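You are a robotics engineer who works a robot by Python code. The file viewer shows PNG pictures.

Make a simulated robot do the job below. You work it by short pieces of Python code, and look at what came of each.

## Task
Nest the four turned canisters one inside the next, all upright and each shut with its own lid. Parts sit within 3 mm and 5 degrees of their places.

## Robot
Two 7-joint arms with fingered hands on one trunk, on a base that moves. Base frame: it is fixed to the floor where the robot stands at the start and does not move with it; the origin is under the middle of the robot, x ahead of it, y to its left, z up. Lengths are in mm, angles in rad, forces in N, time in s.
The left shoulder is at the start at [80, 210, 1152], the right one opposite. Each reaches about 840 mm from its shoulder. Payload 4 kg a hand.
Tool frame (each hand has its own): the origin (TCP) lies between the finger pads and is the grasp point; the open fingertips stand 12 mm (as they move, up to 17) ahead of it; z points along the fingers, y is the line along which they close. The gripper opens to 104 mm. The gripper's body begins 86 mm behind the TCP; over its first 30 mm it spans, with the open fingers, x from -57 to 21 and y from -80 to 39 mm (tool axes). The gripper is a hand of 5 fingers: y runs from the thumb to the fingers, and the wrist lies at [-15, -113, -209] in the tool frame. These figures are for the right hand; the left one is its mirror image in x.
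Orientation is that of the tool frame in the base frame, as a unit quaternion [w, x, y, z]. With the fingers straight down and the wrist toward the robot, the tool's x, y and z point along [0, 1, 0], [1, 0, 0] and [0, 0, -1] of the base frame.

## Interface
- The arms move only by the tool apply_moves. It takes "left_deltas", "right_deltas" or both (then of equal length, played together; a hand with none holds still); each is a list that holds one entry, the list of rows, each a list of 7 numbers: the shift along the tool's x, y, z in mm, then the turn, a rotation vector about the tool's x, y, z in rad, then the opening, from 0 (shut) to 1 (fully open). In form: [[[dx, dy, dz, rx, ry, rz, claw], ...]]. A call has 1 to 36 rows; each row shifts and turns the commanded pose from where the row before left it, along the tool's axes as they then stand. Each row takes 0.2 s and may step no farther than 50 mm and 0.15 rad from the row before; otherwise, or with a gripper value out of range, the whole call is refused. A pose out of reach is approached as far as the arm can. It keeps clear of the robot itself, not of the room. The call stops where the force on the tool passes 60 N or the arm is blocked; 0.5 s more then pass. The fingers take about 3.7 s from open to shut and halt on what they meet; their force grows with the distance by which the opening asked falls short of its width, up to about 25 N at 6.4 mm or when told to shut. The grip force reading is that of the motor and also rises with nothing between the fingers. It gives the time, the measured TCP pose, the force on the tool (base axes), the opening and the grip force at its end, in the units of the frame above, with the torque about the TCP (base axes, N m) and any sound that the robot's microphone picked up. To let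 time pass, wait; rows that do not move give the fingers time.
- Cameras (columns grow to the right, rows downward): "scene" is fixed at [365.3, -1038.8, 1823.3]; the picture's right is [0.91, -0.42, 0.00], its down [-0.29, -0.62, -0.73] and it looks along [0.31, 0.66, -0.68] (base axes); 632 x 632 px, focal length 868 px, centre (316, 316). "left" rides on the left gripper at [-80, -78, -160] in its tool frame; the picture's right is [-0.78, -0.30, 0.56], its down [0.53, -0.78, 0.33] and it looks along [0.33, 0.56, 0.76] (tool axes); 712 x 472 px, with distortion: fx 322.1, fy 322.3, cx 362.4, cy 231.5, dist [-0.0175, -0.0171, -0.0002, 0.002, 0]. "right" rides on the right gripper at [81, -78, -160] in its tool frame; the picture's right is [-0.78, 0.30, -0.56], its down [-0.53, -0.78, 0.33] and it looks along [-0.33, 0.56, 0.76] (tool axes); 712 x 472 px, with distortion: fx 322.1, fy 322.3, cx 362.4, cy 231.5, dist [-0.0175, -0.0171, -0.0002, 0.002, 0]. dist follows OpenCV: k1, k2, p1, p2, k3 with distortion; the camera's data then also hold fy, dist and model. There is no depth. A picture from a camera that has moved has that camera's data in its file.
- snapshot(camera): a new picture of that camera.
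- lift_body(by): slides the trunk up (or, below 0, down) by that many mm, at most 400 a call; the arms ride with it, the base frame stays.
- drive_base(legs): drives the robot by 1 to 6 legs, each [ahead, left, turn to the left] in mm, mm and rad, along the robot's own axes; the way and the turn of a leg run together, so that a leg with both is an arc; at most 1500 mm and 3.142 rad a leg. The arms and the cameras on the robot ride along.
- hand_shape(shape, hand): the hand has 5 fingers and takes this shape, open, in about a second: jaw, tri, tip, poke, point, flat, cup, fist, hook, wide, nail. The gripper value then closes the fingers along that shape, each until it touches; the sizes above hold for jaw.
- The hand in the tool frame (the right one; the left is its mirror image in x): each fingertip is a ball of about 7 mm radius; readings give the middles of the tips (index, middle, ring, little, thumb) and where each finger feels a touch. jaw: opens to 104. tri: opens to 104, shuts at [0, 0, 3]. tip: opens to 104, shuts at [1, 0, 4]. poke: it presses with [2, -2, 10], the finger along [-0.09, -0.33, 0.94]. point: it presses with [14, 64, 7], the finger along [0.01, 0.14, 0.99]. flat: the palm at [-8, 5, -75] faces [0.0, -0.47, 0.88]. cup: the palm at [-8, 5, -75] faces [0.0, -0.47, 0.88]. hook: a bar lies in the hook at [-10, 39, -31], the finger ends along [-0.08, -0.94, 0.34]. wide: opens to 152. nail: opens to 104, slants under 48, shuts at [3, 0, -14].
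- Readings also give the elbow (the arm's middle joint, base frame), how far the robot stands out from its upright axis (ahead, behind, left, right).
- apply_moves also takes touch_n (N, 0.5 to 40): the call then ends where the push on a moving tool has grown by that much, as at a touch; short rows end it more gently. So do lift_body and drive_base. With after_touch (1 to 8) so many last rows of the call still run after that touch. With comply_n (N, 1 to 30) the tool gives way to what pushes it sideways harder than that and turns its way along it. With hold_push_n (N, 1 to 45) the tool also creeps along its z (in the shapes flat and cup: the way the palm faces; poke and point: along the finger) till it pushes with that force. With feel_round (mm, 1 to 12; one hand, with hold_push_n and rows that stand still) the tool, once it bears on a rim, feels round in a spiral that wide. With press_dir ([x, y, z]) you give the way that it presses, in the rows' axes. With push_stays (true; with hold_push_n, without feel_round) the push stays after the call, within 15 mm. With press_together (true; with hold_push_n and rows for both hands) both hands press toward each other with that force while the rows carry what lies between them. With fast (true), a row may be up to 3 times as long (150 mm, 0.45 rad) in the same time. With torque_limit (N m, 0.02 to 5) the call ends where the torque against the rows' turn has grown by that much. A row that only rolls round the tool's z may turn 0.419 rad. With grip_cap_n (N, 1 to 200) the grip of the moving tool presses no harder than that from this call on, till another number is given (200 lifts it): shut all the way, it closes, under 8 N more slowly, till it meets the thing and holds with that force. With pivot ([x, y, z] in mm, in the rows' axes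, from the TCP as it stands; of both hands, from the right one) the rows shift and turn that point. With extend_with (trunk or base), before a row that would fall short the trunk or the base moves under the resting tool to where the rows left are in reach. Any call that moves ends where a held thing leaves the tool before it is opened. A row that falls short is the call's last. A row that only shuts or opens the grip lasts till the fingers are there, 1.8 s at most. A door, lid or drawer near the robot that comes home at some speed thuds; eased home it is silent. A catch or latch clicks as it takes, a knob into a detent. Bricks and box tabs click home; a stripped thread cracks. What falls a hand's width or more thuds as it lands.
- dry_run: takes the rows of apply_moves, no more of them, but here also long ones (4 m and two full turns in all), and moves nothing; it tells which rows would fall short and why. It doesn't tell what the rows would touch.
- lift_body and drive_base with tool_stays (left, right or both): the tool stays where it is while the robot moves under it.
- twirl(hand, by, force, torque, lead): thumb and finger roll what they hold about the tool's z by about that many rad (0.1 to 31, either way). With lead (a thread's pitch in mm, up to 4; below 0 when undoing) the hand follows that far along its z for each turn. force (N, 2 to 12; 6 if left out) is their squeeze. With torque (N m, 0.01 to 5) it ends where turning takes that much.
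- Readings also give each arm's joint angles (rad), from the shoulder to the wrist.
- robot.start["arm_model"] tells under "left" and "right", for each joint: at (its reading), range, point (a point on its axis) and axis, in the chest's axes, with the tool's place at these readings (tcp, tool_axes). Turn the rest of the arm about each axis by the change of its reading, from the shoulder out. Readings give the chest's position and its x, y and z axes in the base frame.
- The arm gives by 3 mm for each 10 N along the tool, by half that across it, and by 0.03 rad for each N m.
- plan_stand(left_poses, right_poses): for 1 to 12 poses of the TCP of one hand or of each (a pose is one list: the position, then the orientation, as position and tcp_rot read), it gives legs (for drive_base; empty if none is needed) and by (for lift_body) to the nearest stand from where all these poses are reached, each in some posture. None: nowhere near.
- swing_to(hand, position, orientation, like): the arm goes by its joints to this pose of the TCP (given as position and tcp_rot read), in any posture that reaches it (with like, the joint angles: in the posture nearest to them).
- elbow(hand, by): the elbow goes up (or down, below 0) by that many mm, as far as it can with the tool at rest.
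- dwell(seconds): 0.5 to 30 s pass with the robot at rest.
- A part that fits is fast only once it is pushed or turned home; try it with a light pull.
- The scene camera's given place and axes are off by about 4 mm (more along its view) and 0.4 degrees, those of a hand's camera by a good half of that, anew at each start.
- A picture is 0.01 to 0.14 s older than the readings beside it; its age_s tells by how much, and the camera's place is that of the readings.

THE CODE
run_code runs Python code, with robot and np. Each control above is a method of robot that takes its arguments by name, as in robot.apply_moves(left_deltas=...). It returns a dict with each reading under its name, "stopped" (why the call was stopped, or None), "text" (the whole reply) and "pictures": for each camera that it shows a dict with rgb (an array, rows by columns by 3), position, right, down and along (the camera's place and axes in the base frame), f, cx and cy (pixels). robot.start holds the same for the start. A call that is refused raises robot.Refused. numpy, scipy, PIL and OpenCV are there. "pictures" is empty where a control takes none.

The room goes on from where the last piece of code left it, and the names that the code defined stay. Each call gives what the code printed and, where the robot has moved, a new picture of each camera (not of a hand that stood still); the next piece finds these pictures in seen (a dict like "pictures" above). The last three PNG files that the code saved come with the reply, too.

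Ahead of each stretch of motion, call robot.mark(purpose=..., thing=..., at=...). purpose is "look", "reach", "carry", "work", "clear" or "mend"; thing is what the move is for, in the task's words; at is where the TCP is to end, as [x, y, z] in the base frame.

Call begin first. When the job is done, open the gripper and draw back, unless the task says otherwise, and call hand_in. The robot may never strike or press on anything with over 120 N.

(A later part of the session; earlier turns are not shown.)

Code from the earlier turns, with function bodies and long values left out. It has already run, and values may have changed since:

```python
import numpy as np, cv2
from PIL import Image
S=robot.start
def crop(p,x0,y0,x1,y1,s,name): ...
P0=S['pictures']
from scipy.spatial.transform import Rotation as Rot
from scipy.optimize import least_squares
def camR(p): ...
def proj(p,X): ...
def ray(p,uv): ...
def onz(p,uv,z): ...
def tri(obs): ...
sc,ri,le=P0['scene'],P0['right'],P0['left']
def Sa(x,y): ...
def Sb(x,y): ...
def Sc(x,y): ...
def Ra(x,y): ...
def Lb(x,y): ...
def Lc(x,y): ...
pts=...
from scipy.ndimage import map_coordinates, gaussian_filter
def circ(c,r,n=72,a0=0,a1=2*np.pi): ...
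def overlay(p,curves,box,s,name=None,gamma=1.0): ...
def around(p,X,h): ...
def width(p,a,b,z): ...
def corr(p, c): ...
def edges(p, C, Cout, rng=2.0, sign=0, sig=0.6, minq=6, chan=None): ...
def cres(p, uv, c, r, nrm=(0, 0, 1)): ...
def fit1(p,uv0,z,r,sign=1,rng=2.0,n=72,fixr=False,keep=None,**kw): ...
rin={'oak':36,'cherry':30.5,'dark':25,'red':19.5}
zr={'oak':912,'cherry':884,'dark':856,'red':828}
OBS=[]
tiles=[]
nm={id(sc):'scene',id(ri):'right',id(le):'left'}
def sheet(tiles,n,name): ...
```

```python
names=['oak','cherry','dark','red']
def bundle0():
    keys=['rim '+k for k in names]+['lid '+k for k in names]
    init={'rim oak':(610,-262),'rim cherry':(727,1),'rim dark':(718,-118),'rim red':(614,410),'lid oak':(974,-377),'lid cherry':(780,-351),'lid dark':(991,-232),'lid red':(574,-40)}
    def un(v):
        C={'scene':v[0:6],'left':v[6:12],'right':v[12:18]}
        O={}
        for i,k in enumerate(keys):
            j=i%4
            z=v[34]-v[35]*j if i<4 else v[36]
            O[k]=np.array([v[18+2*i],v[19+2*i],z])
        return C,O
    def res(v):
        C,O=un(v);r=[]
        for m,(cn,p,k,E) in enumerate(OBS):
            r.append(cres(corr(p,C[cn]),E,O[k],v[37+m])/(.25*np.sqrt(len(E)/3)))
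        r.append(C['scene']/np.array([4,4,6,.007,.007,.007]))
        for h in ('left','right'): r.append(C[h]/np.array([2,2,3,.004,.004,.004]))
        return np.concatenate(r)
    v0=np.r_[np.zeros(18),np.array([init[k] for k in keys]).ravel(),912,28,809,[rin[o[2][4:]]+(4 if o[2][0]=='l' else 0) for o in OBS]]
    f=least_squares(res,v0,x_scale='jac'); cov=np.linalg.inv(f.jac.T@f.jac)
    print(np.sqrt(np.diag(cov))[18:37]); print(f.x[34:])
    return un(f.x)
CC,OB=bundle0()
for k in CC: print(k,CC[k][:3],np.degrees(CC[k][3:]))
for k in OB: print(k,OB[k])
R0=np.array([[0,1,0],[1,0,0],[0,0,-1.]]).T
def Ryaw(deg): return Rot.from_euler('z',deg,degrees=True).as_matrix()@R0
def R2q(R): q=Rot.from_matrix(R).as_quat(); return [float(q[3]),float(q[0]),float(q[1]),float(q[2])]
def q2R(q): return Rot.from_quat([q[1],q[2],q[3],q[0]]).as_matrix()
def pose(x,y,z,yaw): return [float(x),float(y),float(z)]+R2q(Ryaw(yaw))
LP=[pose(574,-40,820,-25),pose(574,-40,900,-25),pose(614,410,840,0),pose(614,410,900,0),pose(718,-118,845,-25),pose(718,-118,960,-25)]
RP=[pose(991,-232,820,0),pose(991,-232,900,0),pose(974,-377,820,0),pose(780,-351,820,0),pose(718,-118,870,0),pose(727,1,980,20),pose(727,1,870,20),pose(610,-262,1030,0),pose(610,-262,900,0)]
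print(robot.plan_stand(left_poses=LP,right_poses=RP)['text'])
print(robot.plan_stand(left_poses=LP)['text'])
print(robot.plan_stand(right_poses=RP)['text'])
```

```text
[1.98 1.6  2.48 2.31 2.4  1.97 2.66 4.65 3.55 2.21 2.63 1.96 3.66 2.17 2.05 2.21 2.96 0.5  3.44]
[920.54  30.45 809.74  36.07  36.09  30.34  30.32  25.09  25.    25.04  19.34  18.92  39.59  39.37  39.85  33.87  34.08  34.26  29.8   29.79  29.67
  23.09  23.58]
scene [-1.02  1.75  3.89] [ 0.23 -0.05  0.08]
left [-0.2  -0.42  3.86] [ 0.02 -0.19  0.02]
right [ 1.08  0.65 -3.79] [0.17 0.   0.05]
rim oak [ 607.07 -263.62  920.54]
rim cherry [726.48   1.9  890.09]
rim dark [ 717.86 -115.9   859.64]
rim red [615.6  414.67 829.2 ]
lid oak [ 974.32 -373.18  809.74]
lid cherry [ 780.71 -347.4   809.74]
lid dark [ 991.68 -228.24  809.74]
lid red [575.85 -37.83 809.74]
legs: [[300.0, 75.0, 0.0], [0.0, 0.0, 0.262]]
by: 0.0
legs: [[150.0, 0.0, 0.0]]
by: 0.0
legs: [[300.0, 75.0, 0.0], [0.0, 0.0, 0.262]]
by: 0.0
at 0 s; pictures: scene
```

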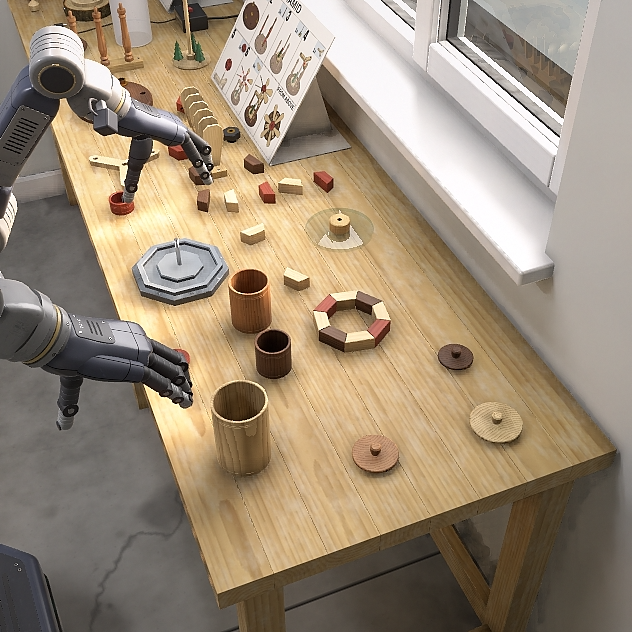

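```python
AM=S['arm_model']
def fk(h,q,chest=(2.7,-3.3,1151.6),head=0):
    m=AM[h];R=np.eye(3);t=np.zeros(3);P=[];A=[]
    for i in range(7):
        a=np.array(m['axis'][i]);a=a/np.linalg.norm(a);p=np.array(m['point'][i])
        P.append(R@p+t);A.append(R@a)
        Ri=cv2.Rodrigues(a*(q[i]-m['at'][i]))[0]
        t=R@(p-Ri@p)+t;R=R@Ri
    Rc=cv2.Rodrigues(np.array([0,0,float(head)]))[0]
    return Rc@(R@m['tcp']+t)+chest,Rc@R@np.array(m['tool_axes']).T,np.array(P)@Rc.T+chest,np.array(A)@Rc.T
def ik(h,X,R,q0,chest,head=0):
    rg=np.array(AM[h]['range']);mid=rg.mean(1);hw=(rg[:,1]-rg[:,0])/2
    def res(q):
        x,r,_,_=fk(h,q,chest,head)
        return np.r_[x-X,200*cv2.Rodrigues(r@R.T)[0].ravel(),1.0*((q-mid)/hw)**4,.2*(q-q0)]
    f=least_squares(res,np.clip(q0,rg[:,0]+.01,rg[:,1]-.01),bounds=(rg[:,0],rg[:,1]),max_nfev=60)
    return f.x,np.linalg.norm(f.fun[:6]),np.min(hw-np.abs(f.x-mid))
LT=[(574,-40,820,-35),(574,-40,900,-35),(614,410,840,10),(718,-118,845,-35),(718,-118,960,-35)]
RT=[(991,-232,820,0),(974,-377,820,0),(780,-351,820,0),(718,-118,870,20),(727,1,980,20),(727,1,870,20),(610,-262,1040,20),(610,-262,900,20)]
for bx,by,bz in [(300,0,0),(300,0,-40),(280,0,0),(300,0,50)]:
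    ch=np.array([2.7+bx,-3.3+by,1151.6+bz]);print('stand',bx,by,bz)
    for h,T in (('left',LT),('right',RT)):
        q=np.array(S[h+'_joint angles'])
        for t in T:
            q,e,mg=ik(h,np.array(t[:3]),Ryaw(t[3]),q,ch); print(' ',h,t,q,round(e,1),round(mg,2),fk(h,q,ch)[2][3].round())
```

```text
stand 300 0 0
  left (574, -40, 820, -35) [-0.39 -0.09 -0.58  2.2  -0.25 -1.51  0.28] 0.0 0.37 [345. 234. 854.]
  left (574, -40, 900, -35) [-0.94  0.21 -0.06  2.3  -0.23 -1.9   0.25] 0.0 0.11 [407. 174. 854.]
  left (614, 410, 840, 10) [-0.83 -0.52  1.59  2.14  0.76 -1.45 -0.24] 0.0 0.42 [265. 304. 891.]
  left (718, -118, 845, -35) [-1.1   0.49  0.42  1.69 -0.22 -1.48 -0.01] 0.0 0.52 [430.  93. 879.]
  left (718, -118, 960, -35) [-1.12  0.81  0.46  1.74 -0.38 -1.79 -0.15] 0.0 0.22 [460.  21. 931.]
  right (991, -232, 820, 0) [ 0.51  1.08 -1.12  0.96  0.7  -1.01  0.38] 0.0 0.92 [ 598. -355. 1004.]
  right (974, -377, 820, 0) [ 0.71  1.05 -0.93  0.86  0.81 -1.   -0.07] 0.0 0.83 [ 562. -389.  993.]
  right (780, -351, 820, 0) [ 1.22  0.47 -0.93  1.77  0.51 -1.39 -0.14] 0.0 0.61 [ 408. -335.  879.]
  right (718, -118, 870, 20) [ 0.87  0.47 -1.22  2.15  0.37 -1.61  0.26] 0.0 0.39 [ 448. -323.  881.]
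  right (727, 1, 980, 20) [ 0.4   1.51 -1.38  1.98  0.99 -1.53  1.18] 0.0 0.47 [ 648. -346. 1130.]
  right (727, 1, 870, 20) [ 0.44  1.24 -1.65  1.96  0.64 -1.38  1.21] 0.0 0.61 [ 628. -352. 1057.]
  right (610, -262, 1040, 20) [ 1.59  1.31 -0.84  2.36  1.68 -1.66  0.35] 0.0 0.21 [ 359. -498. 1064.]
  right (610, -262, 900, 20) [ 1.46  0.14 -0.81  2.43  0.7  -2.01 -0.5 ] 0.0 0.0 [ 369. -242.  853.]
stand 300 0 -40
  left (574, -40, 820, -35) [-0.69  0.06 -0.31  2.26 -0.22 -1.71  0.3 ] 0.0 0.3 [382. 214. 811.]
  left (574, -40, 900, -35) [-1.54  0.47  0.6   2.32 -0.48 -2.01 -0.06] 0.0 0.0 [373.  87. 837.]
  left (614, 410, 840, 10) [ 0.78  0.22  0.26  2.19  0.45 -1.92 -0.61] 0.0 0.08 [416. 236. 815.]
  left (718, -118, 845, -35) [-0.27  0.65 -0.68  1.72  0.18 -1.62  0.42] 0.0 0.39 [546. 175. 864.]
  left (718, -118, 960, -35) [-0.29  1.   -0.65  1.72  0.4  -1.89  0.52] 0.0 0.12 [617. 150. 937.]
  right (991, -232, 820, 0) [ 0.53  1.16 -1.14  1.01  0.76 -1.08  0.4 ] 0.0 0.93 [ 605. -365.  985.]
  right (974, -377, 820, 0) [ 0.72  1.1  -0.9   0.92  0.81 -1.09 -0.04] 0.0 0.88 [ 567. -395.  966.]
  right (780, -351, 820, 0) [ 1.21  0.59 -0.94  1.82  0.59 -1.48 -0.04] 0.0 0.53 [ 420. -365.  857.]
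  right (718, -118, 870, 20) [ 0.93  1.08 -1.47  2.18  0.75 -1.45  0.76] 0.0 0.39 [ 522. -435.  970.]
  right (727, 1, 980, 20) [ 0.41  1.67 -1.33  1.95  1.16 -1.51  1.19] 0.0 0.49 [ 646. -348. 1139.]
  right (727, 1, 870, 20) [ 0.42  1.45 -1.63  1.98  0.83 -1.35  1.29] 0.0 0.58 [ 643. -352. 1079.]
  right (610, -262, 1040, 20) [ 1.56  1.47 -0.72  2.28  1.82 -1.68  0.4 ] 0.0 0.29 [ 369. -508. 1066.]
  right (610, -262, 900, 20) [ 1.74  0.72 -1.19  2.45  1.14 -1.75 -0.  ] 0.0 0.11 [ 330. -399.  882.]
stand 280 0 0
  left (574, -40, 820, -35) [-0.46 -0.03 -0.45  2.16 -0.19 -1.51  0.25] 0.0 0.41 [339. 228. 852.]
  left (574, -40, 900, -35) [-0.86  0.24 -0.06  2.26 -0.18 -1.88  0.21] 0.0 0.13 [395. 169. 856.]
  left (614, 410, 840, 10) [ 0.33  0.15  0.67  2.11  0.38 -1.75 -0.68] 0.0 0.26 [391. 205. 853.]
  left (718, -118, 845, -35) [-0.36  0.55 -0.51  1.63  0.09 -1.48  0.3 ] 0.0 0.52 [495. 167. 887.]
  left (718, -118, 960, -35) [-0.3   0.88 -0.6   1.68  0.3  -1.78  0.42] 0.0 0.23 [573. 153. 947.]
  right (991, -232, 820, 0) [ 0.45  1.12 -1.1   0.83  0.74 -0.96  0.33] 0.0 0.79 [ 593. -343. 1015.]
  right (974, -377, 820, 0) [ 0.66  1.13 -1.    0.73  0.91 -0.93 -0.08] 0.0 0.69 [ 560. -388. 1015.]
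  right (780, -351, 820, 0) [ 1.18  0.54 -0.96  1.7   0.54 -1.35 -0.08] 0.0 0.66 [ 400. -353.  890.]
  right (718, -118, 870, 20) [ 0.87  0.6  -1.26  2.08  0.45 -1.55  0.35] 0.0 0.46 [ 452. -349.  901.]
  right (727, 1, 980, 20) [ 0.39  1.43 -1.32  1.92  0.94 -1.56  1.08] 0.0 0.45 [ 627. -341. 1106.]
  right (727, 1, 870, 20) [ 0.44  1.2  -1.6   1.89  0.64 -1.36  1.12] 0.0 0.64 [ 604. -350. 1045.]
  right (610, -262, 1040, 20) [ 1.55  1.35 -0.9   2.31  1.63 -1.61  0.35] 0.0 0.26 [ 350. -502. 1075.]
  right (610, -262, 900, 20) [ 1.52  0.25 -0.98  2.38  0.73 -1.92 -0.39] 0.0 0.09 [ 347. -276.  859.]
stand 300 0 50
  left (574, -40, 820, -35) [-0.39 -0.21 -0.53  2.09 -0.27 -1.28  0.26] 0.0 0.48 [310. 248. 912.]
  left (574, -40, 900, -35) [-0.47  0.02 -0.54  2.25 -0.22 -1.66  0.31] 0.0 0.32 [375. 222. 901.]
  left (614, 410, 840, 10) [ 0.36 -0.05  0.65  2.05  0.48 -1.54 -0.72] 0.0 0.47 [355. 186. 903.]
  left (718, -118, 845, -35) [-0.16  0.48 -0.83  1.62  0.1  -1.35  0.44] 0.0 0.66 [508. 203. 930.]
  left (718, -118, 960, -35) [-0.4   0.67 -0.49  1.74  0.13 -1.7   0.35] 0.0 0.3 [541. 150. 955.]
  right (991, -232, 820, 0) [ 0.47  0.99 -1.06  0.86  0.62 -0.9   0.33] 0.0 0.83 [ 591. -337. 1029.]
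  right (974, -377, 820, 0) [ 0.65  0.97 -0.83  0.76  0.74 -0.9  -0.15] 0.0 0.73 [ 561. -369. 1021.]
  right (780, -351, 820, 0) [ 0.99  0.28 -0.6   1.69  0.38 -1.31 -0.34] 0.0 0.7 [ 407. -273.  909.]
  right (718, -118, 870, 20) [ 0.66  0.09 -0.87  2.08  0.14 -1.49 -0.09] 0.0 0.49 [ 381. -232.  902.]
  right (727, 1, 980, 20) [ 0.38  1.13 -1.32  1.99  0.66 -1.64  1.01] 0.0 0.37 [ 624. -329. 1071.]
  right (727, 1, 870, 20) [ 0.5   0.86 -1.58  1.89  0.36 -1.4   0.97] 0.0 0.61 [ 570. -339. 1007.]
  right (610, -262, 1040, 20) [ 1.65  1.07 -1.01  2.43  1.44 -1.68  0.23] 0.0 0.14 [ 344. -468. 1050.]
  right (610, -262, 900, 20) [ 0.92 -0.13 -0.23  2.37  0.54 -1.84 -0.79] 0.0 0.16 [ 341. -168.  907.]
at 0 s; pictures: none, as the robot has not moved
```

```python
robot.mark(purpose="reach",thing="the canisters and their lids",at=[860,-1,1162])
r=robot.drive_base(legs=[[250,0,0]]); print(r['stopped'])
r=robot.lift_body(by=50); print(r['text'])
last=r
```

```text
None
time: 3.9
left_position: [860.0, 0.1, 1161.2]
left_tcp_rot: [-0.002, 0.706, 0.708, -0.001]
left_wrist_force: [-0.1, 0.0, -0.1]
left_torque: [-0.03, 0.03, 0.01]
left_gripper_width: 103.7
left_finger_force: 0.1
left_shape: jaw
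left_fingertips: [[-5.2, 58.2, 3.1], [11.1, 58.6, 3.5], [28.2, 60.8, 0.1], [43.1, 57.6, -19.3], [-0.1, -58.7, 1.5]]
left_joint angles: [-0.396, 1.374, -0.077, 1.114, -0.192, -1.887, 0.318]
left_elbow: [597.6, 100.4, 1122.8]
right_position: [683.7, -404.8, 1194.1]
right_tcp_rot: [-0.002, 0.706, 0.708, -0.001]
right_wrist_force: [-0.7, -0.5, -0.5]
right_torque: [-0.01, 0.01, 0.0]
right_gripper_width: 103.9
right_finger_force: 0.1
right_shape: jaw
right_fingertips: [[5.7, 57.6, 3.1], [-12.1, 58.9, 4.7], [-28.4, 59.2, -0.1], [-43.9, 57.2, -19.3], [0.1, -59.4, 1.9]]
right_joint angles: [1.157, 1.424, -0.497, 1.663, 1.211, -2.016, 0.175]
right_elbow: [442.7, -482.7, 1142.1]
trunk travel left (down, up): [-577.0, 263.0]
robot x, y, heading: [251.9, -0.0, 0.002]
stands out: [687.0, 270.0, 292.0, 551.0]
chest position: [253.2, -1.6, 1200.4]
chest axes: [[1.0, 0.0014, -0.0031], [-0.0014, 1.0, 0.0017], [0.0031, -0.0017, 1.0]]
at 4 s; pictures: scene, right, left
```

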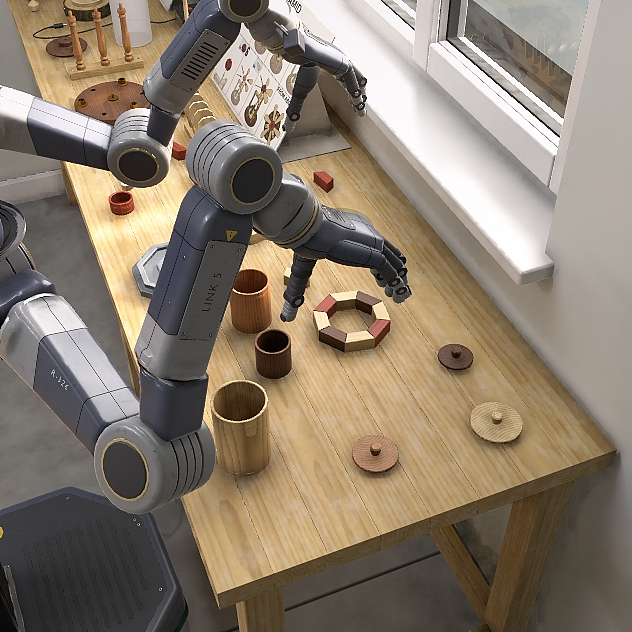

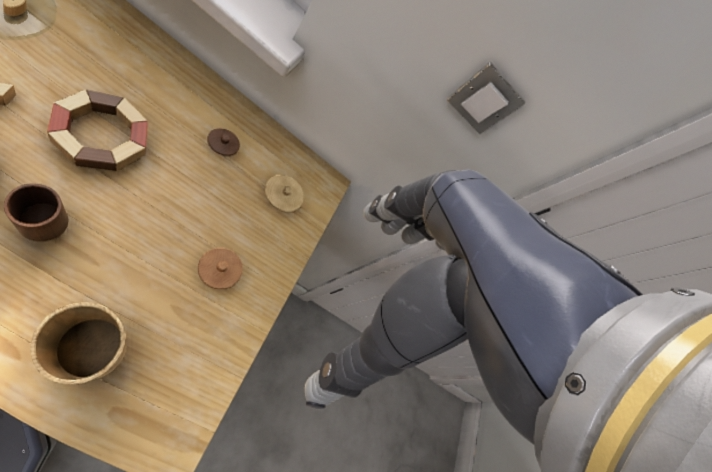

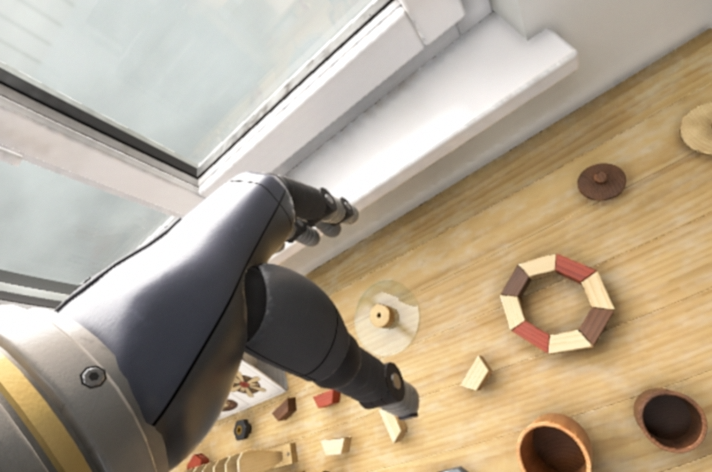

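```python
P1=dict(seen)
RAD={'rim '+k:rin[k] for k in names};RAD.update({'lid '+k:rin[k]+4 for k in names})
def addobs(cn,p,k,rng=3,half=40,keep=None,add=True,n=72,**kw):
    pc=corr(p,CC[cn]); X=OB[k]
    c,r,E,sd=fit1(pc,proj(pc,X)[0],X[2],RAD[k],sign=kw.pop('sign',1 if k[0]=='r' else 0),rng=rng,keep=keep,n=n,**kw)
    print(cn,k,c,round(r,2),len(E),round(sd,2),'d',c-X)
    if add: OBS.append((cn,p,k,E))
    return cv2.resize(overlay(pc,[E],around(pc,c,half),max(1,round(320/(2*half)))),(320,320))
T=[addobs('scene',P1['scene'],'rim red')]
for k in ['rim oak','rim dark','lid oak','lid cherry','lid dark']: T.append(addobs('right',P1['right'],k,half=53))
for k in ['rim cherry','rim dark','lid dark']: T.append(addobs('left',P1['left'],k))
sheet(T,5,'a.png')
def bundle(verbose=True,extra=None):
    keys=sorted({o[2] for o in OBS}); pics=[]
    for o in OBS:
        if o[0]!='scene' and not any(o[1] is p for p in pics): pics.append(o[1])
    pi=[next((i for i,p in enumerate(pics) if p is o[1]),-1) for o in OBS]
    nk=len(keys);a=18+3*nk;b=a+len(OBS)
    def un(v): return {'scene':v[0:6],'left':v[6:12],'right':v[12:18]},{k:v[18+3*i:21+3*i] for i,k in enumerate(keys)}
    def res(v):
        C,O=un(v);r=[];PP=v[b:].reshape(-1,6);rr=v[a:b]
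        for m,(cn,p,k,E) in enumerate(OBS):
            r.append(cres(corr(p,C[cn]+(PP[pi[m]] if pi[m]>=0 else 0)),E,O[k],rr[m])/((.2 if k[0]=='r' else .4)*np.sqrt(len(E)/4)))
        for k in keys:
            x=np.array([rr[m] for m,o in enumerate(OBS) if o[2]==k]); r.append((x-x.mean())/(.2 if k[0]=='r' else .4))
        r.append(C['scene']/np.array([4,4,6,.007,.007,.007]))
        for h in ('left','right'): r.append(C[h]/np.array([2,2,3,.004,.004,.004]))
        r.append((PP/np.array([.3,.3,.3,.0007,.0007,.0007])).ravel())
        z=np.array([O['lid '+k][2] for k in names]); r.append((z-z.mean())/.3)
        z=np.array([O['rim '+k][2] for k in names]); r.append(np.diff(z,2)/.3)
        if extra: r.append(np.array(extra(C,O)))
        return np.concatenate(r)
    v0=np.r_[CC['scene'],CC['left'],CC['right'],np.array([OB[k] for k in keys]).ravel(),[RAD[o[2]] for o in OBS],np.zeros(6*len(pics))]
    f=least_squares(res,v0,x_scale='jac',max_nfev=6); sd=np.sqrt(np.diag(np.linalg.inv(f.jac.T@f.jac)))
    C,O=un(f.x);Cs,Os=un(sd);CC.update(C);OB.update(O)
    for k in keys: RAD[k]=np.mean([f.x[a+m] for m,o in enumerate(OBS) if o[2]==k])
    if verbose:
        print('cost',f.cost)
        for k in C: print(k,C[k][:3],np.degrees(C[k][3:]),'+-',Cs[k][:3],np.degrees(Cs[k][3:]))
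        for k in O: print(k,O[k],'+-',Os[k],round(RAD[k],2))
import time;t=time.time();bundle();print(time.time()-t)
```

```text
scene rim red [615.47 414.57 829.2 ] 19.31 66 0.22 d [-0.14 -0.1   0.  ]
right rim oak [ 605.81 -263.97  920.54] 35.93 70 0.25 d [-1.26 -0.35  0.  ]
right rim dark [ 716.53 -116.86  859.64] 25.07 72 0.19 d [-1.33 -0.96  0.  ]
right lid oak [ 972.07 -373.13  809.74] 39.61 67 0.25 d [-2.25  0.06  0.  ]
right lid cherry [ 779.2  -348.38  809.74] 33.37 44 0.26 d [-1.51 -0.97  0.  ]
right lid dark [ 989.36 -229.33  809.74] 29.44 72 0.23 d [-2.32 -1.09  0.  ]
left rim cherry [725.97   1.74 890.09] 30.38 44 0.14 d [-0.51 -0.16  0.  ]
left rim dark [ 717.57 -115.58  859.64] 24.89 71 0.19 d [-0.29  0.32  0.  ]
left lid dark [ 990.91 -227.4   809.74] 29.21 70 0.27 d [-0.77  0.84  0.  ]
cost 52.1798981672983
scene [-2.05  0.84  7.1 ] [ 0.15 -0.08  0.17] +- [2.21 2.27 2.91] [0.1  0.09 0.1 ]
left [ 0.44 -0.59  3.25] [-0.08 -0.03  0.05] +- [1.55 1.49 1.94] [0.1  0.11 0.09]
right [ 1.1   0.3  -3.92] [ 0.07 -0.02 -0.02] +- [1.54 1.48 1.84] [0.1  0.12 0.09]
lid cherry [ 778.17 -347.99  810.7 ] +- [1.81 1.75 2.13] 33.75
lid dark [ 988.38 -229.08  810.16] +- [2.02 1.83 2.16] 29.44
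lid oak [ 970.76 -373.41  810.63] +- [2.04 1.85 2.16] 39.47
lid red [574.07 -39.23 810.59] +- [1.75 1.8  2.14] 23.28
rim cherry [724.3    0.17 890.93] +- [1.79 1.72 1.92] 30.25
rim dark [ 715.7  -117.09  860.4 ] +- [1.77 1.69 1.98] 24.95
rim oak [ 605.35 -264.1   921.44] +- [1.68 1.54 1.88] 35.91
rim red [613.9  411.76 829.85] +- [2.02 2.73 2.11] 19.06
2.417025566101074
at 4 s; pictures: a.png
```

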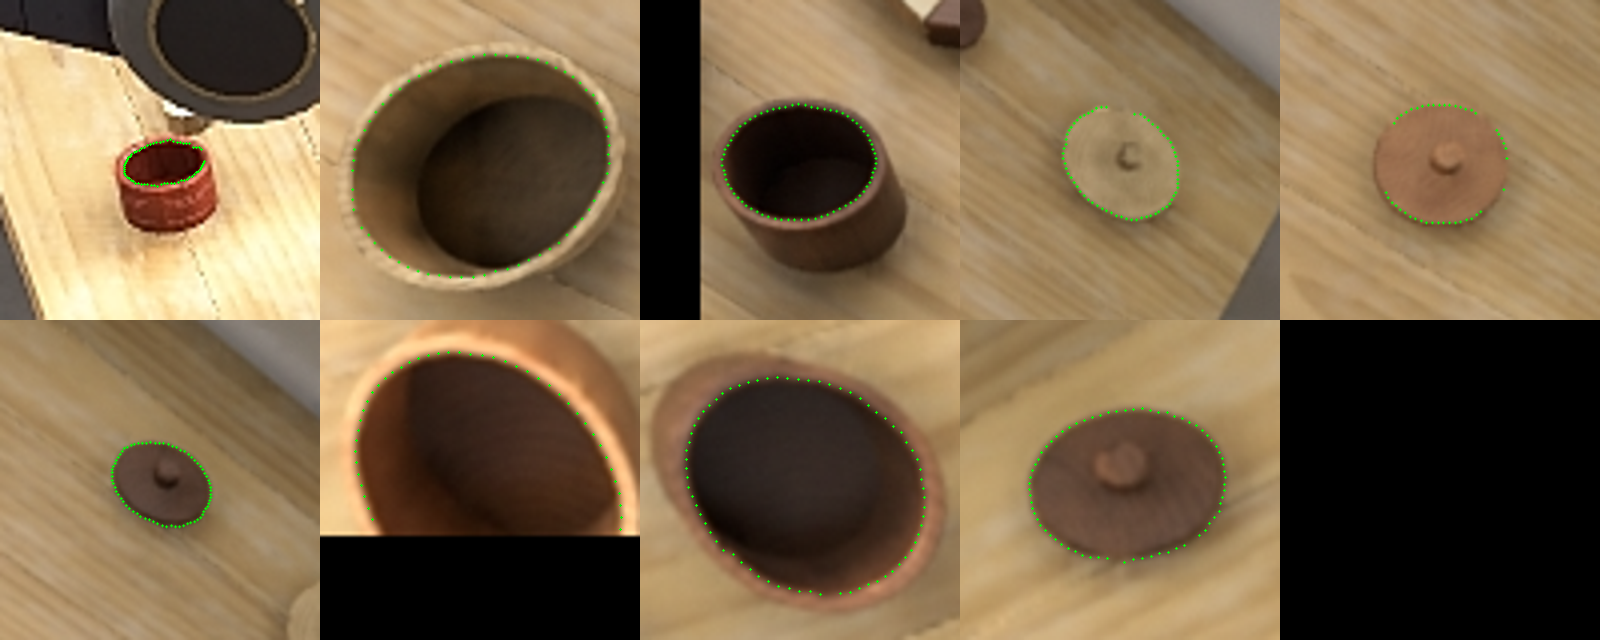

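```python
def cur(h,r=None):
    r=r or last; return np.array(r[h+'_position'],float),q2R(r[h+'_tcp_rot'])
def rows_from(h,Ps,Rs,Gs,start=None):
    p,R=start or cur(h);rows=[]
    for P,Q,g in zip(Ps,Rs,Gs):
        rows.append([*map(float,R.T@(P-p)),*map(float,Rot.from_matrix(R.T@Q).as_rotvec()),float(g)]);p,R=P,Q
    return rows
def path(h,wps,R1,g0,g1=None,step=40,n=None,start=None,smooth=True):
    # flowing path through (rounded) waypoints, eased at both ends
    p,R=start or cur(h); g1=g0 if g1 is None else g1; R1=R if R1 is None else R1
    W=np.array([p]+[np.array(w,float) for w in wps])
    if smooth:
        for _ in range(3):
            if len(W)>2:
                N=[W[0]]
                for a,b in zip(W[:-1],W[1:]): N+= [.75*a+.25*b,.25*a+.75*b]
                W=np.array(N+[W[-1]])
    s=np.r_[0,np.cumsum(np.linalg.norm(np.diff(W,axis=0),axis=1))]+1e-9*np.arange(len(W))
    rv=Rot.from_matrix(R.T@R1).as_rotvec()
    if n is None: n=int(np.ceil(max(s[-1]/step,np.linalg.norm(rv)/.12)))+2
    w=np.minimum(1,np.minimum(np.arange(1,n+1),np.arange(n,0,-1))/3.);u=np.cumsum(w)/w.sum()
    Ps=np.stack([np.interp(u*s[-1],s,W[:,k]) for k in range(3)],1)
    Rs=[R@Rot.from_rotvec(rv*x).as_matrix() for x in u]
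    return rows_from(h,Ps,Rs,[g1]*n,(p,R))
def show(r,h):
    print('stopped:',r['stopped'],'t',r['time'])
    for k in ('position','wrist_force','torque','gripper_width','finger_force','fingertips','joint angles','elbow'): print(' ',k,r.get(h+'_'+k))
    R=q2R(r[h+'_tcp_rot']);print('  tool z',R[:,2]*100,'% yaw',np.degrees(np.arctan2(R[1,1],R[0,1])).round(1))
    for k in r:
        if k not in S and k!='pictures': print('  *',k,r[k])
def go(h,rows,**kw):
    global last
    last=robot.apply_moves(**{h+'_deltas':[rows]},**kw); show(last,h); return last
robot.mark(purpose="reach",thing="lid of the smallest (red) canister",at=[574,-39,820])
last=robot.hand_shape(shape='tri',hand='left');show(last,'left')
rows=path('left',[(620,-30,1020),(574,-39,870)],Ryaw(-35),.33)
print(len(rows),robot.dry_run(left_deltas=[rows])['text'])
```

```text
stopped: None t 4.8
  position [859.9, 0.6, 1162.6]
  wrist_force [0.2, 0.5, -0.1]
  torque [0.0, 0.01, 0.01]
  gripper_width 102.0
  finger_force 0.0
  fingertips [[-8.9, 58.3, 3.2], [8.9, 59.1, 3.7], [25.3, -6.9, -50.2], [36.5, -8.9, -55.9], [-0.1, -58.7, 1.5]]
  joint angles [-0.396, 1.374, -0.077, 1.115, -0.192, -1.888, 0.318]
  elbow [597.6, 100.4, 1122.8]
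  tool z [  -0.28    0.28 -100.  ] % yaw 0.2
13 every row is in reach
left fingertips at the last pose, as now bent (base frame): [[615.0, -79.0, 867.0], [626.0, -65.0, 866.0], [581.0, -14.0, 920.0], [586.0, -4.0, 926.0], [524.0, -5.0, 867.0]]
at 5 s; pictures: scene
```

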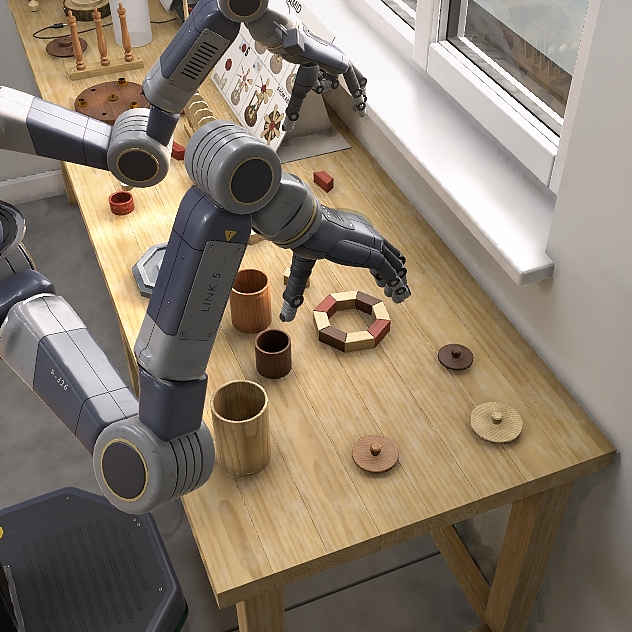

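```python
r=go('left',rows);print(r['text'])
```

```text
stopped: None t 8.5
  position [572.1, -38.0, 869.6]
  wrist_force [0.7, 0.0, -0.1]
  torque [0.01, 0.0, 0.0]
  gripper_width 33.6
  finger_force 0.1
  fingertips [[-8.5, 23.1, 4.0], [8.0, 24.1, 4.0], [25.5, -7.0, -54.8], [35.8, -7.3, -62.1], [0.5, -25.5, 2.6]]
  joint angles [-1.161, 0.028, 0.346, 2.107, -0.126, -1.494, 0.169]
  elbow [319.5, 218.5, 903.5]
  tool z [  -0.26   -0.36 -100.  ] % yaw -35.0
  * left joints allow a turn about the tool's z of [1.396, -3.491]
time: 8.5
left_position: [572.1, -38.0, 869.6]
left_tcp_rot: [0.001, 0.887, 0.462, -0.002]
left_wrist_force: [0.7, 0.0, -0.1]
left_torque: [0.01, 0.0, 0.0]
left_gripper_width: 33.6
left_finger_force: 0.1
left_shape: tri
left_fingertips: [[-8.5, 23.1, 4.0], [8.0, 24.1, 4.0], [25.5, -7.0, -54.8], [35.8, -7.3, -62.1], [0.5, -25.5, 2.6]]
left_joint angles: [-1.161, 0.028, 0.346, 2.107, -0.126, -1.494, 0.169]
left_elbow: [319.5, 218.5, 903.5]
right_position: [681.7, -405.2, 1193.3]
right_tcp_rot: [-0.002, 0.706, 0.708, -0.001]
right_wrist_force: [0.1, 0.4, 0.0]
right_torque: [0.01, 0.0, 0.01]
right_gripper_width: 103.9
right_finger_force: 0.1
right_shape: jaw
right_fingertips: [[5.7, 57.6, 3.1], [-12.1, 58.9, 4.7], [-28.4, 59.2, -0.1], [-43.9, 57.2, -19.3], [0.1, -59.4, 1.9]]
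right_joint angles: [1.157, 1.419, -0.501, 1.662, 1.208, -2.012, 0.173]
right_elbow: [438.6, -486.3, 1140.4]
left joints allow a turn about the tool's z of: [1.396, -3.491]
trunk travel left (down, up): [-577.0, 263.0]
robot x, y, heading: [251.9, -0.0, 0.002]
stands out: [508.0, 270.0, 293.0, 550.0]
chest position: [250.7, -2.4, 1201.3]
chest axes: [[1.0, 0.0014, -0.0017], [-0.0014, 1.0, 0.0013], [0.0017, -0.0013, 1.0]]
at 8 s; pictures: scene, left
```

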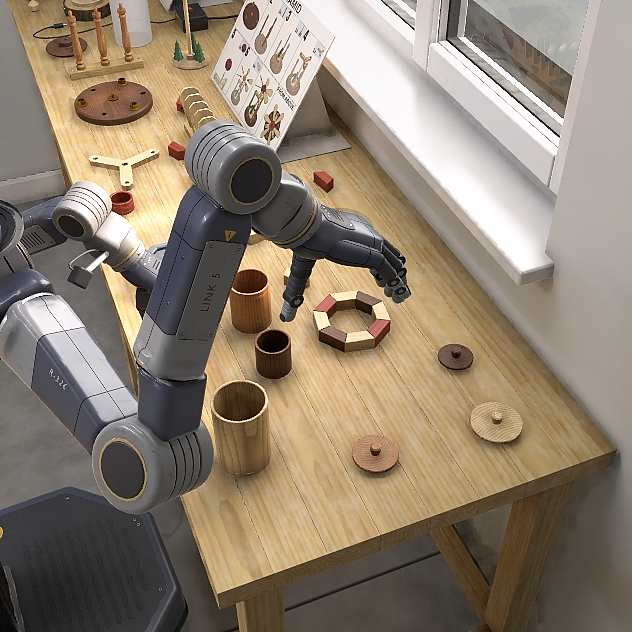

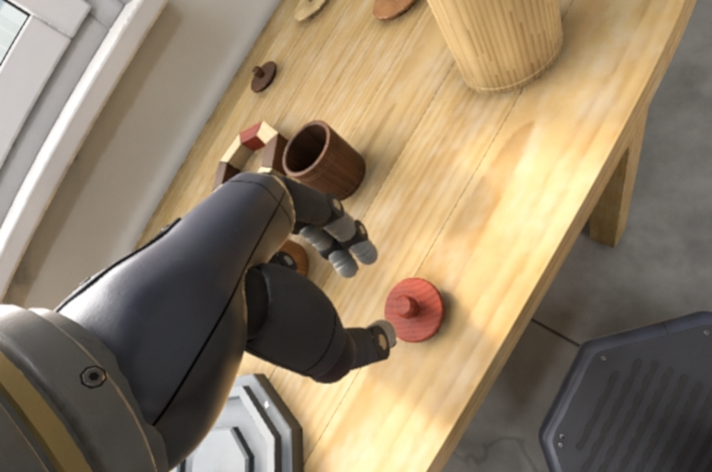

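```python
P2=dict(seen);r2=last
T=[addobs('left',P2['left'],'lid red'),addobs('left',P2['left'],'rim dark'),addobs('left',P2['left'],'lid dark')]
sheet(T,3,'a.png'); bundle()
def tipsW(h,r=None):
    r=r or last;p,R=cur(h,r);return p+np.array(r[h+'_fingertips'])@R.T
def ball(p,X,r,n=24):
    d=X-p['position'];d/=np.linalg.norm(d);a=np.cross(d,[0,0,1.]);a/=np.linalg.norm(a);b=np.cross(d,a)
    t=np.linspace(0,2*np.pi,n,endpoint=False)[:,None];return X+r*(np.cos(t)*a+np.sin(t)*b)
pc=corr(P2['left'],CC['left']);tw=tipsW('left');L=OB['lid red']
overlay(pc,[np.vstack([ball(pc,tw[i],7) for i in (0,1,4)]),circ(L,23.3),circ(L+[0,0,15],6,24)],(280,180,460,390),6,'b.png')
overlay(pc,[],(375,270,455,350),12,'c.png')
```

```text
left lid red [572.71 -38.74 810.59] 23.22 46 0.23 d [-1.37  0.48  0.  ]
left rim dark [ 712.49 -115.59  860.4 ] 24.37 72 0.21 d [-3.2  1.5  0. ]
left lid dark [ 984.75 -227.32  810.16] 28.53 59 0.27 d [-3.63  1.76  0.  ]
cost 60.46372260722101
scene [-1.7   1.28  5.84] [ 0.17 -0.06  0.15] +- [2.09 2.24 2.65] [0.09 0.08 0.09]
left [-0.7  -0.57  4.08] [-0.04 -0.04  0.04] +- [1.22 1.09 1.57] [0.08 0.08 0.08]
right [ 0.56  0.04 -3.56] [ 0.11  0.   -0.01] +- [1.4  1.2  1.58] [0.1  0.11 0.09]
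lid cherry [ 779.43 -347.58  809.49] +- [1.2  1.3  1.95] 33.83
lid dark [ 990.23 -228.41  809.02] +- [1.33 1.33 1.98] 29.42
lid oak [ 972.48 -373.05  809.45] +- [1.46 1.43 1.98] 39.56
lid red [574.9  -38.23 809.41] +- [0.91 0.99 1.97] 23.36
rim cherry [725.56   1.55 889.6 ] +- [0.95 1.03 1.82] 30.33
rim dark [ 716.92 -116.04  858.88] +- [1.   1.09 1.85] 24.96
rim oak [ 606.21 -263.49  920.26] +- [1.01 1.1  1.79] 35.99
rim red [614.94 414.48 828.15] +- [1.03 1.48 1.95] 19.12
at 8 s; pictures: a.png, b.png, c.png
```

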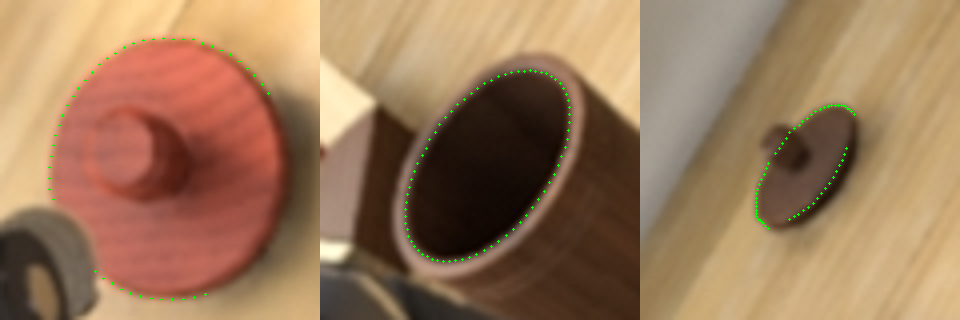

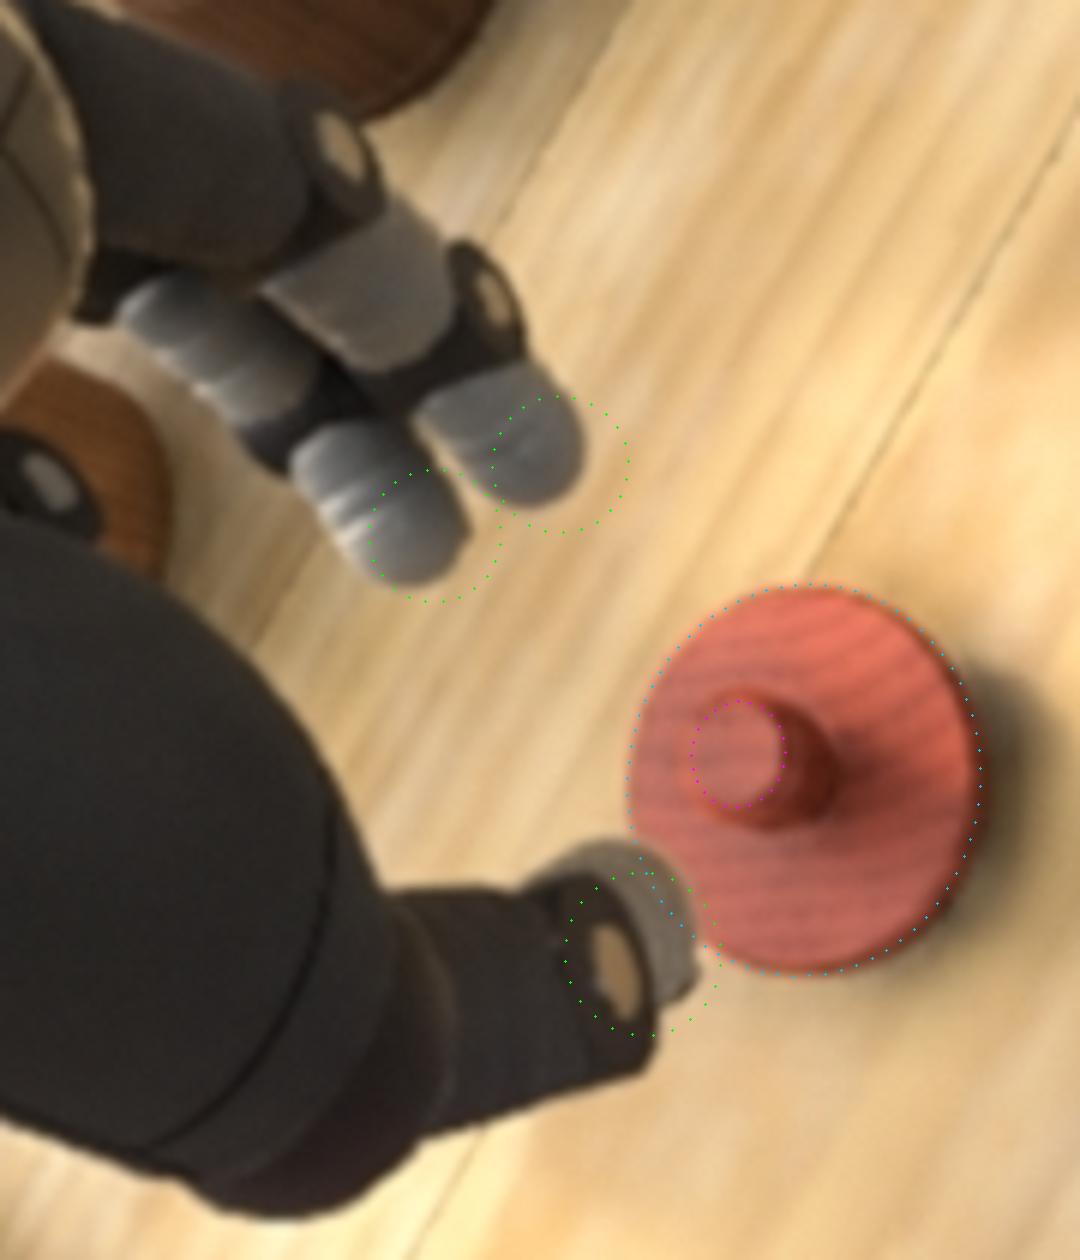

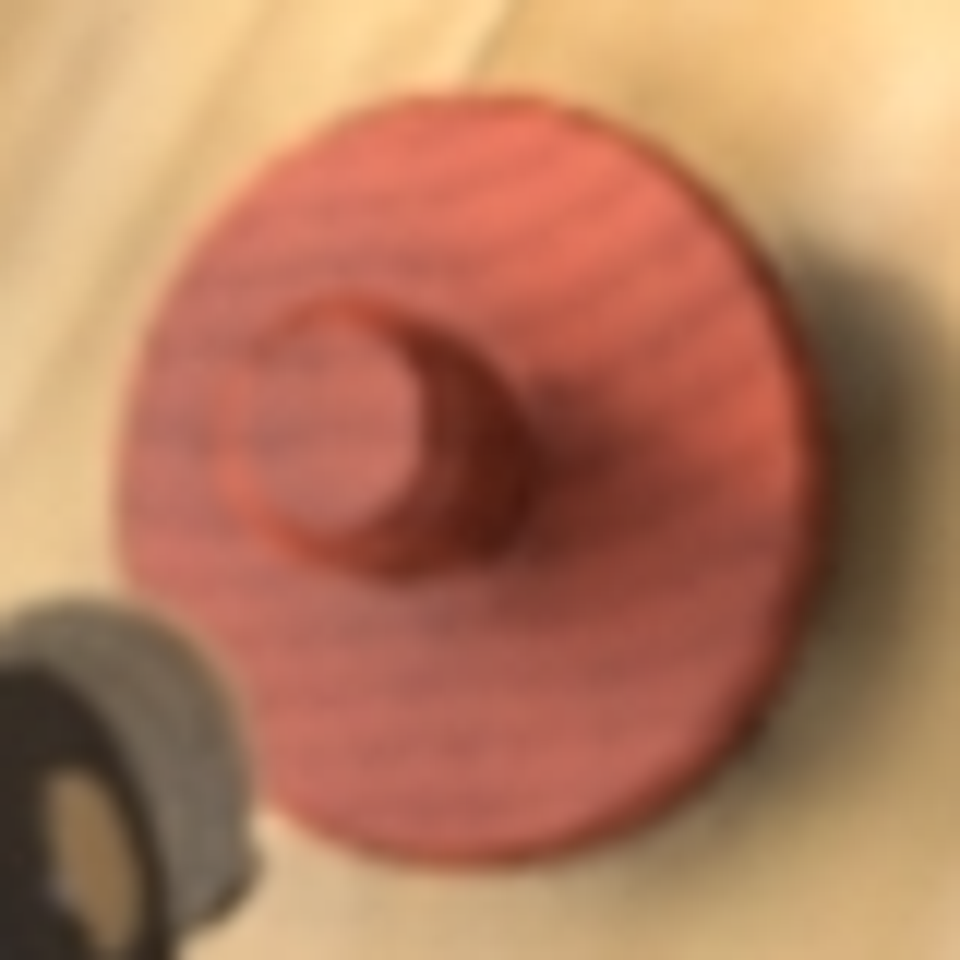

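```python
def tipov(cn,p,h,r,box,s,idx=(0,1,2,3,4)):
    pc=corr(p,CC[cn]);tw=tipsW(h,r)
    return overlay(pc,[np.vstack([ball(pc,tw[i],7) for i in idx])],box,s,gamma=.8)
Image.fromarray(np.hstack([tipov('right',ri,'right',S,(290,170,460,420),5),tipov('left',le,'left',S,(265,175,435,425),5)])).save('a.png')
Image.fromarray(np.vstack([tipov('scene',sc,'right',S,(50,370,210,440),8),tipov('scene',sc,'left',S,(90,145,250,215),8)])).save('b.png')
Image.fromarray(np.vstack([tipov('scene',P2['scene'],'right',r2,(265,260,425,330),8)])).save('c.png')
```

```text
at 8 s; pictures: a.png, b.png, c.png
```

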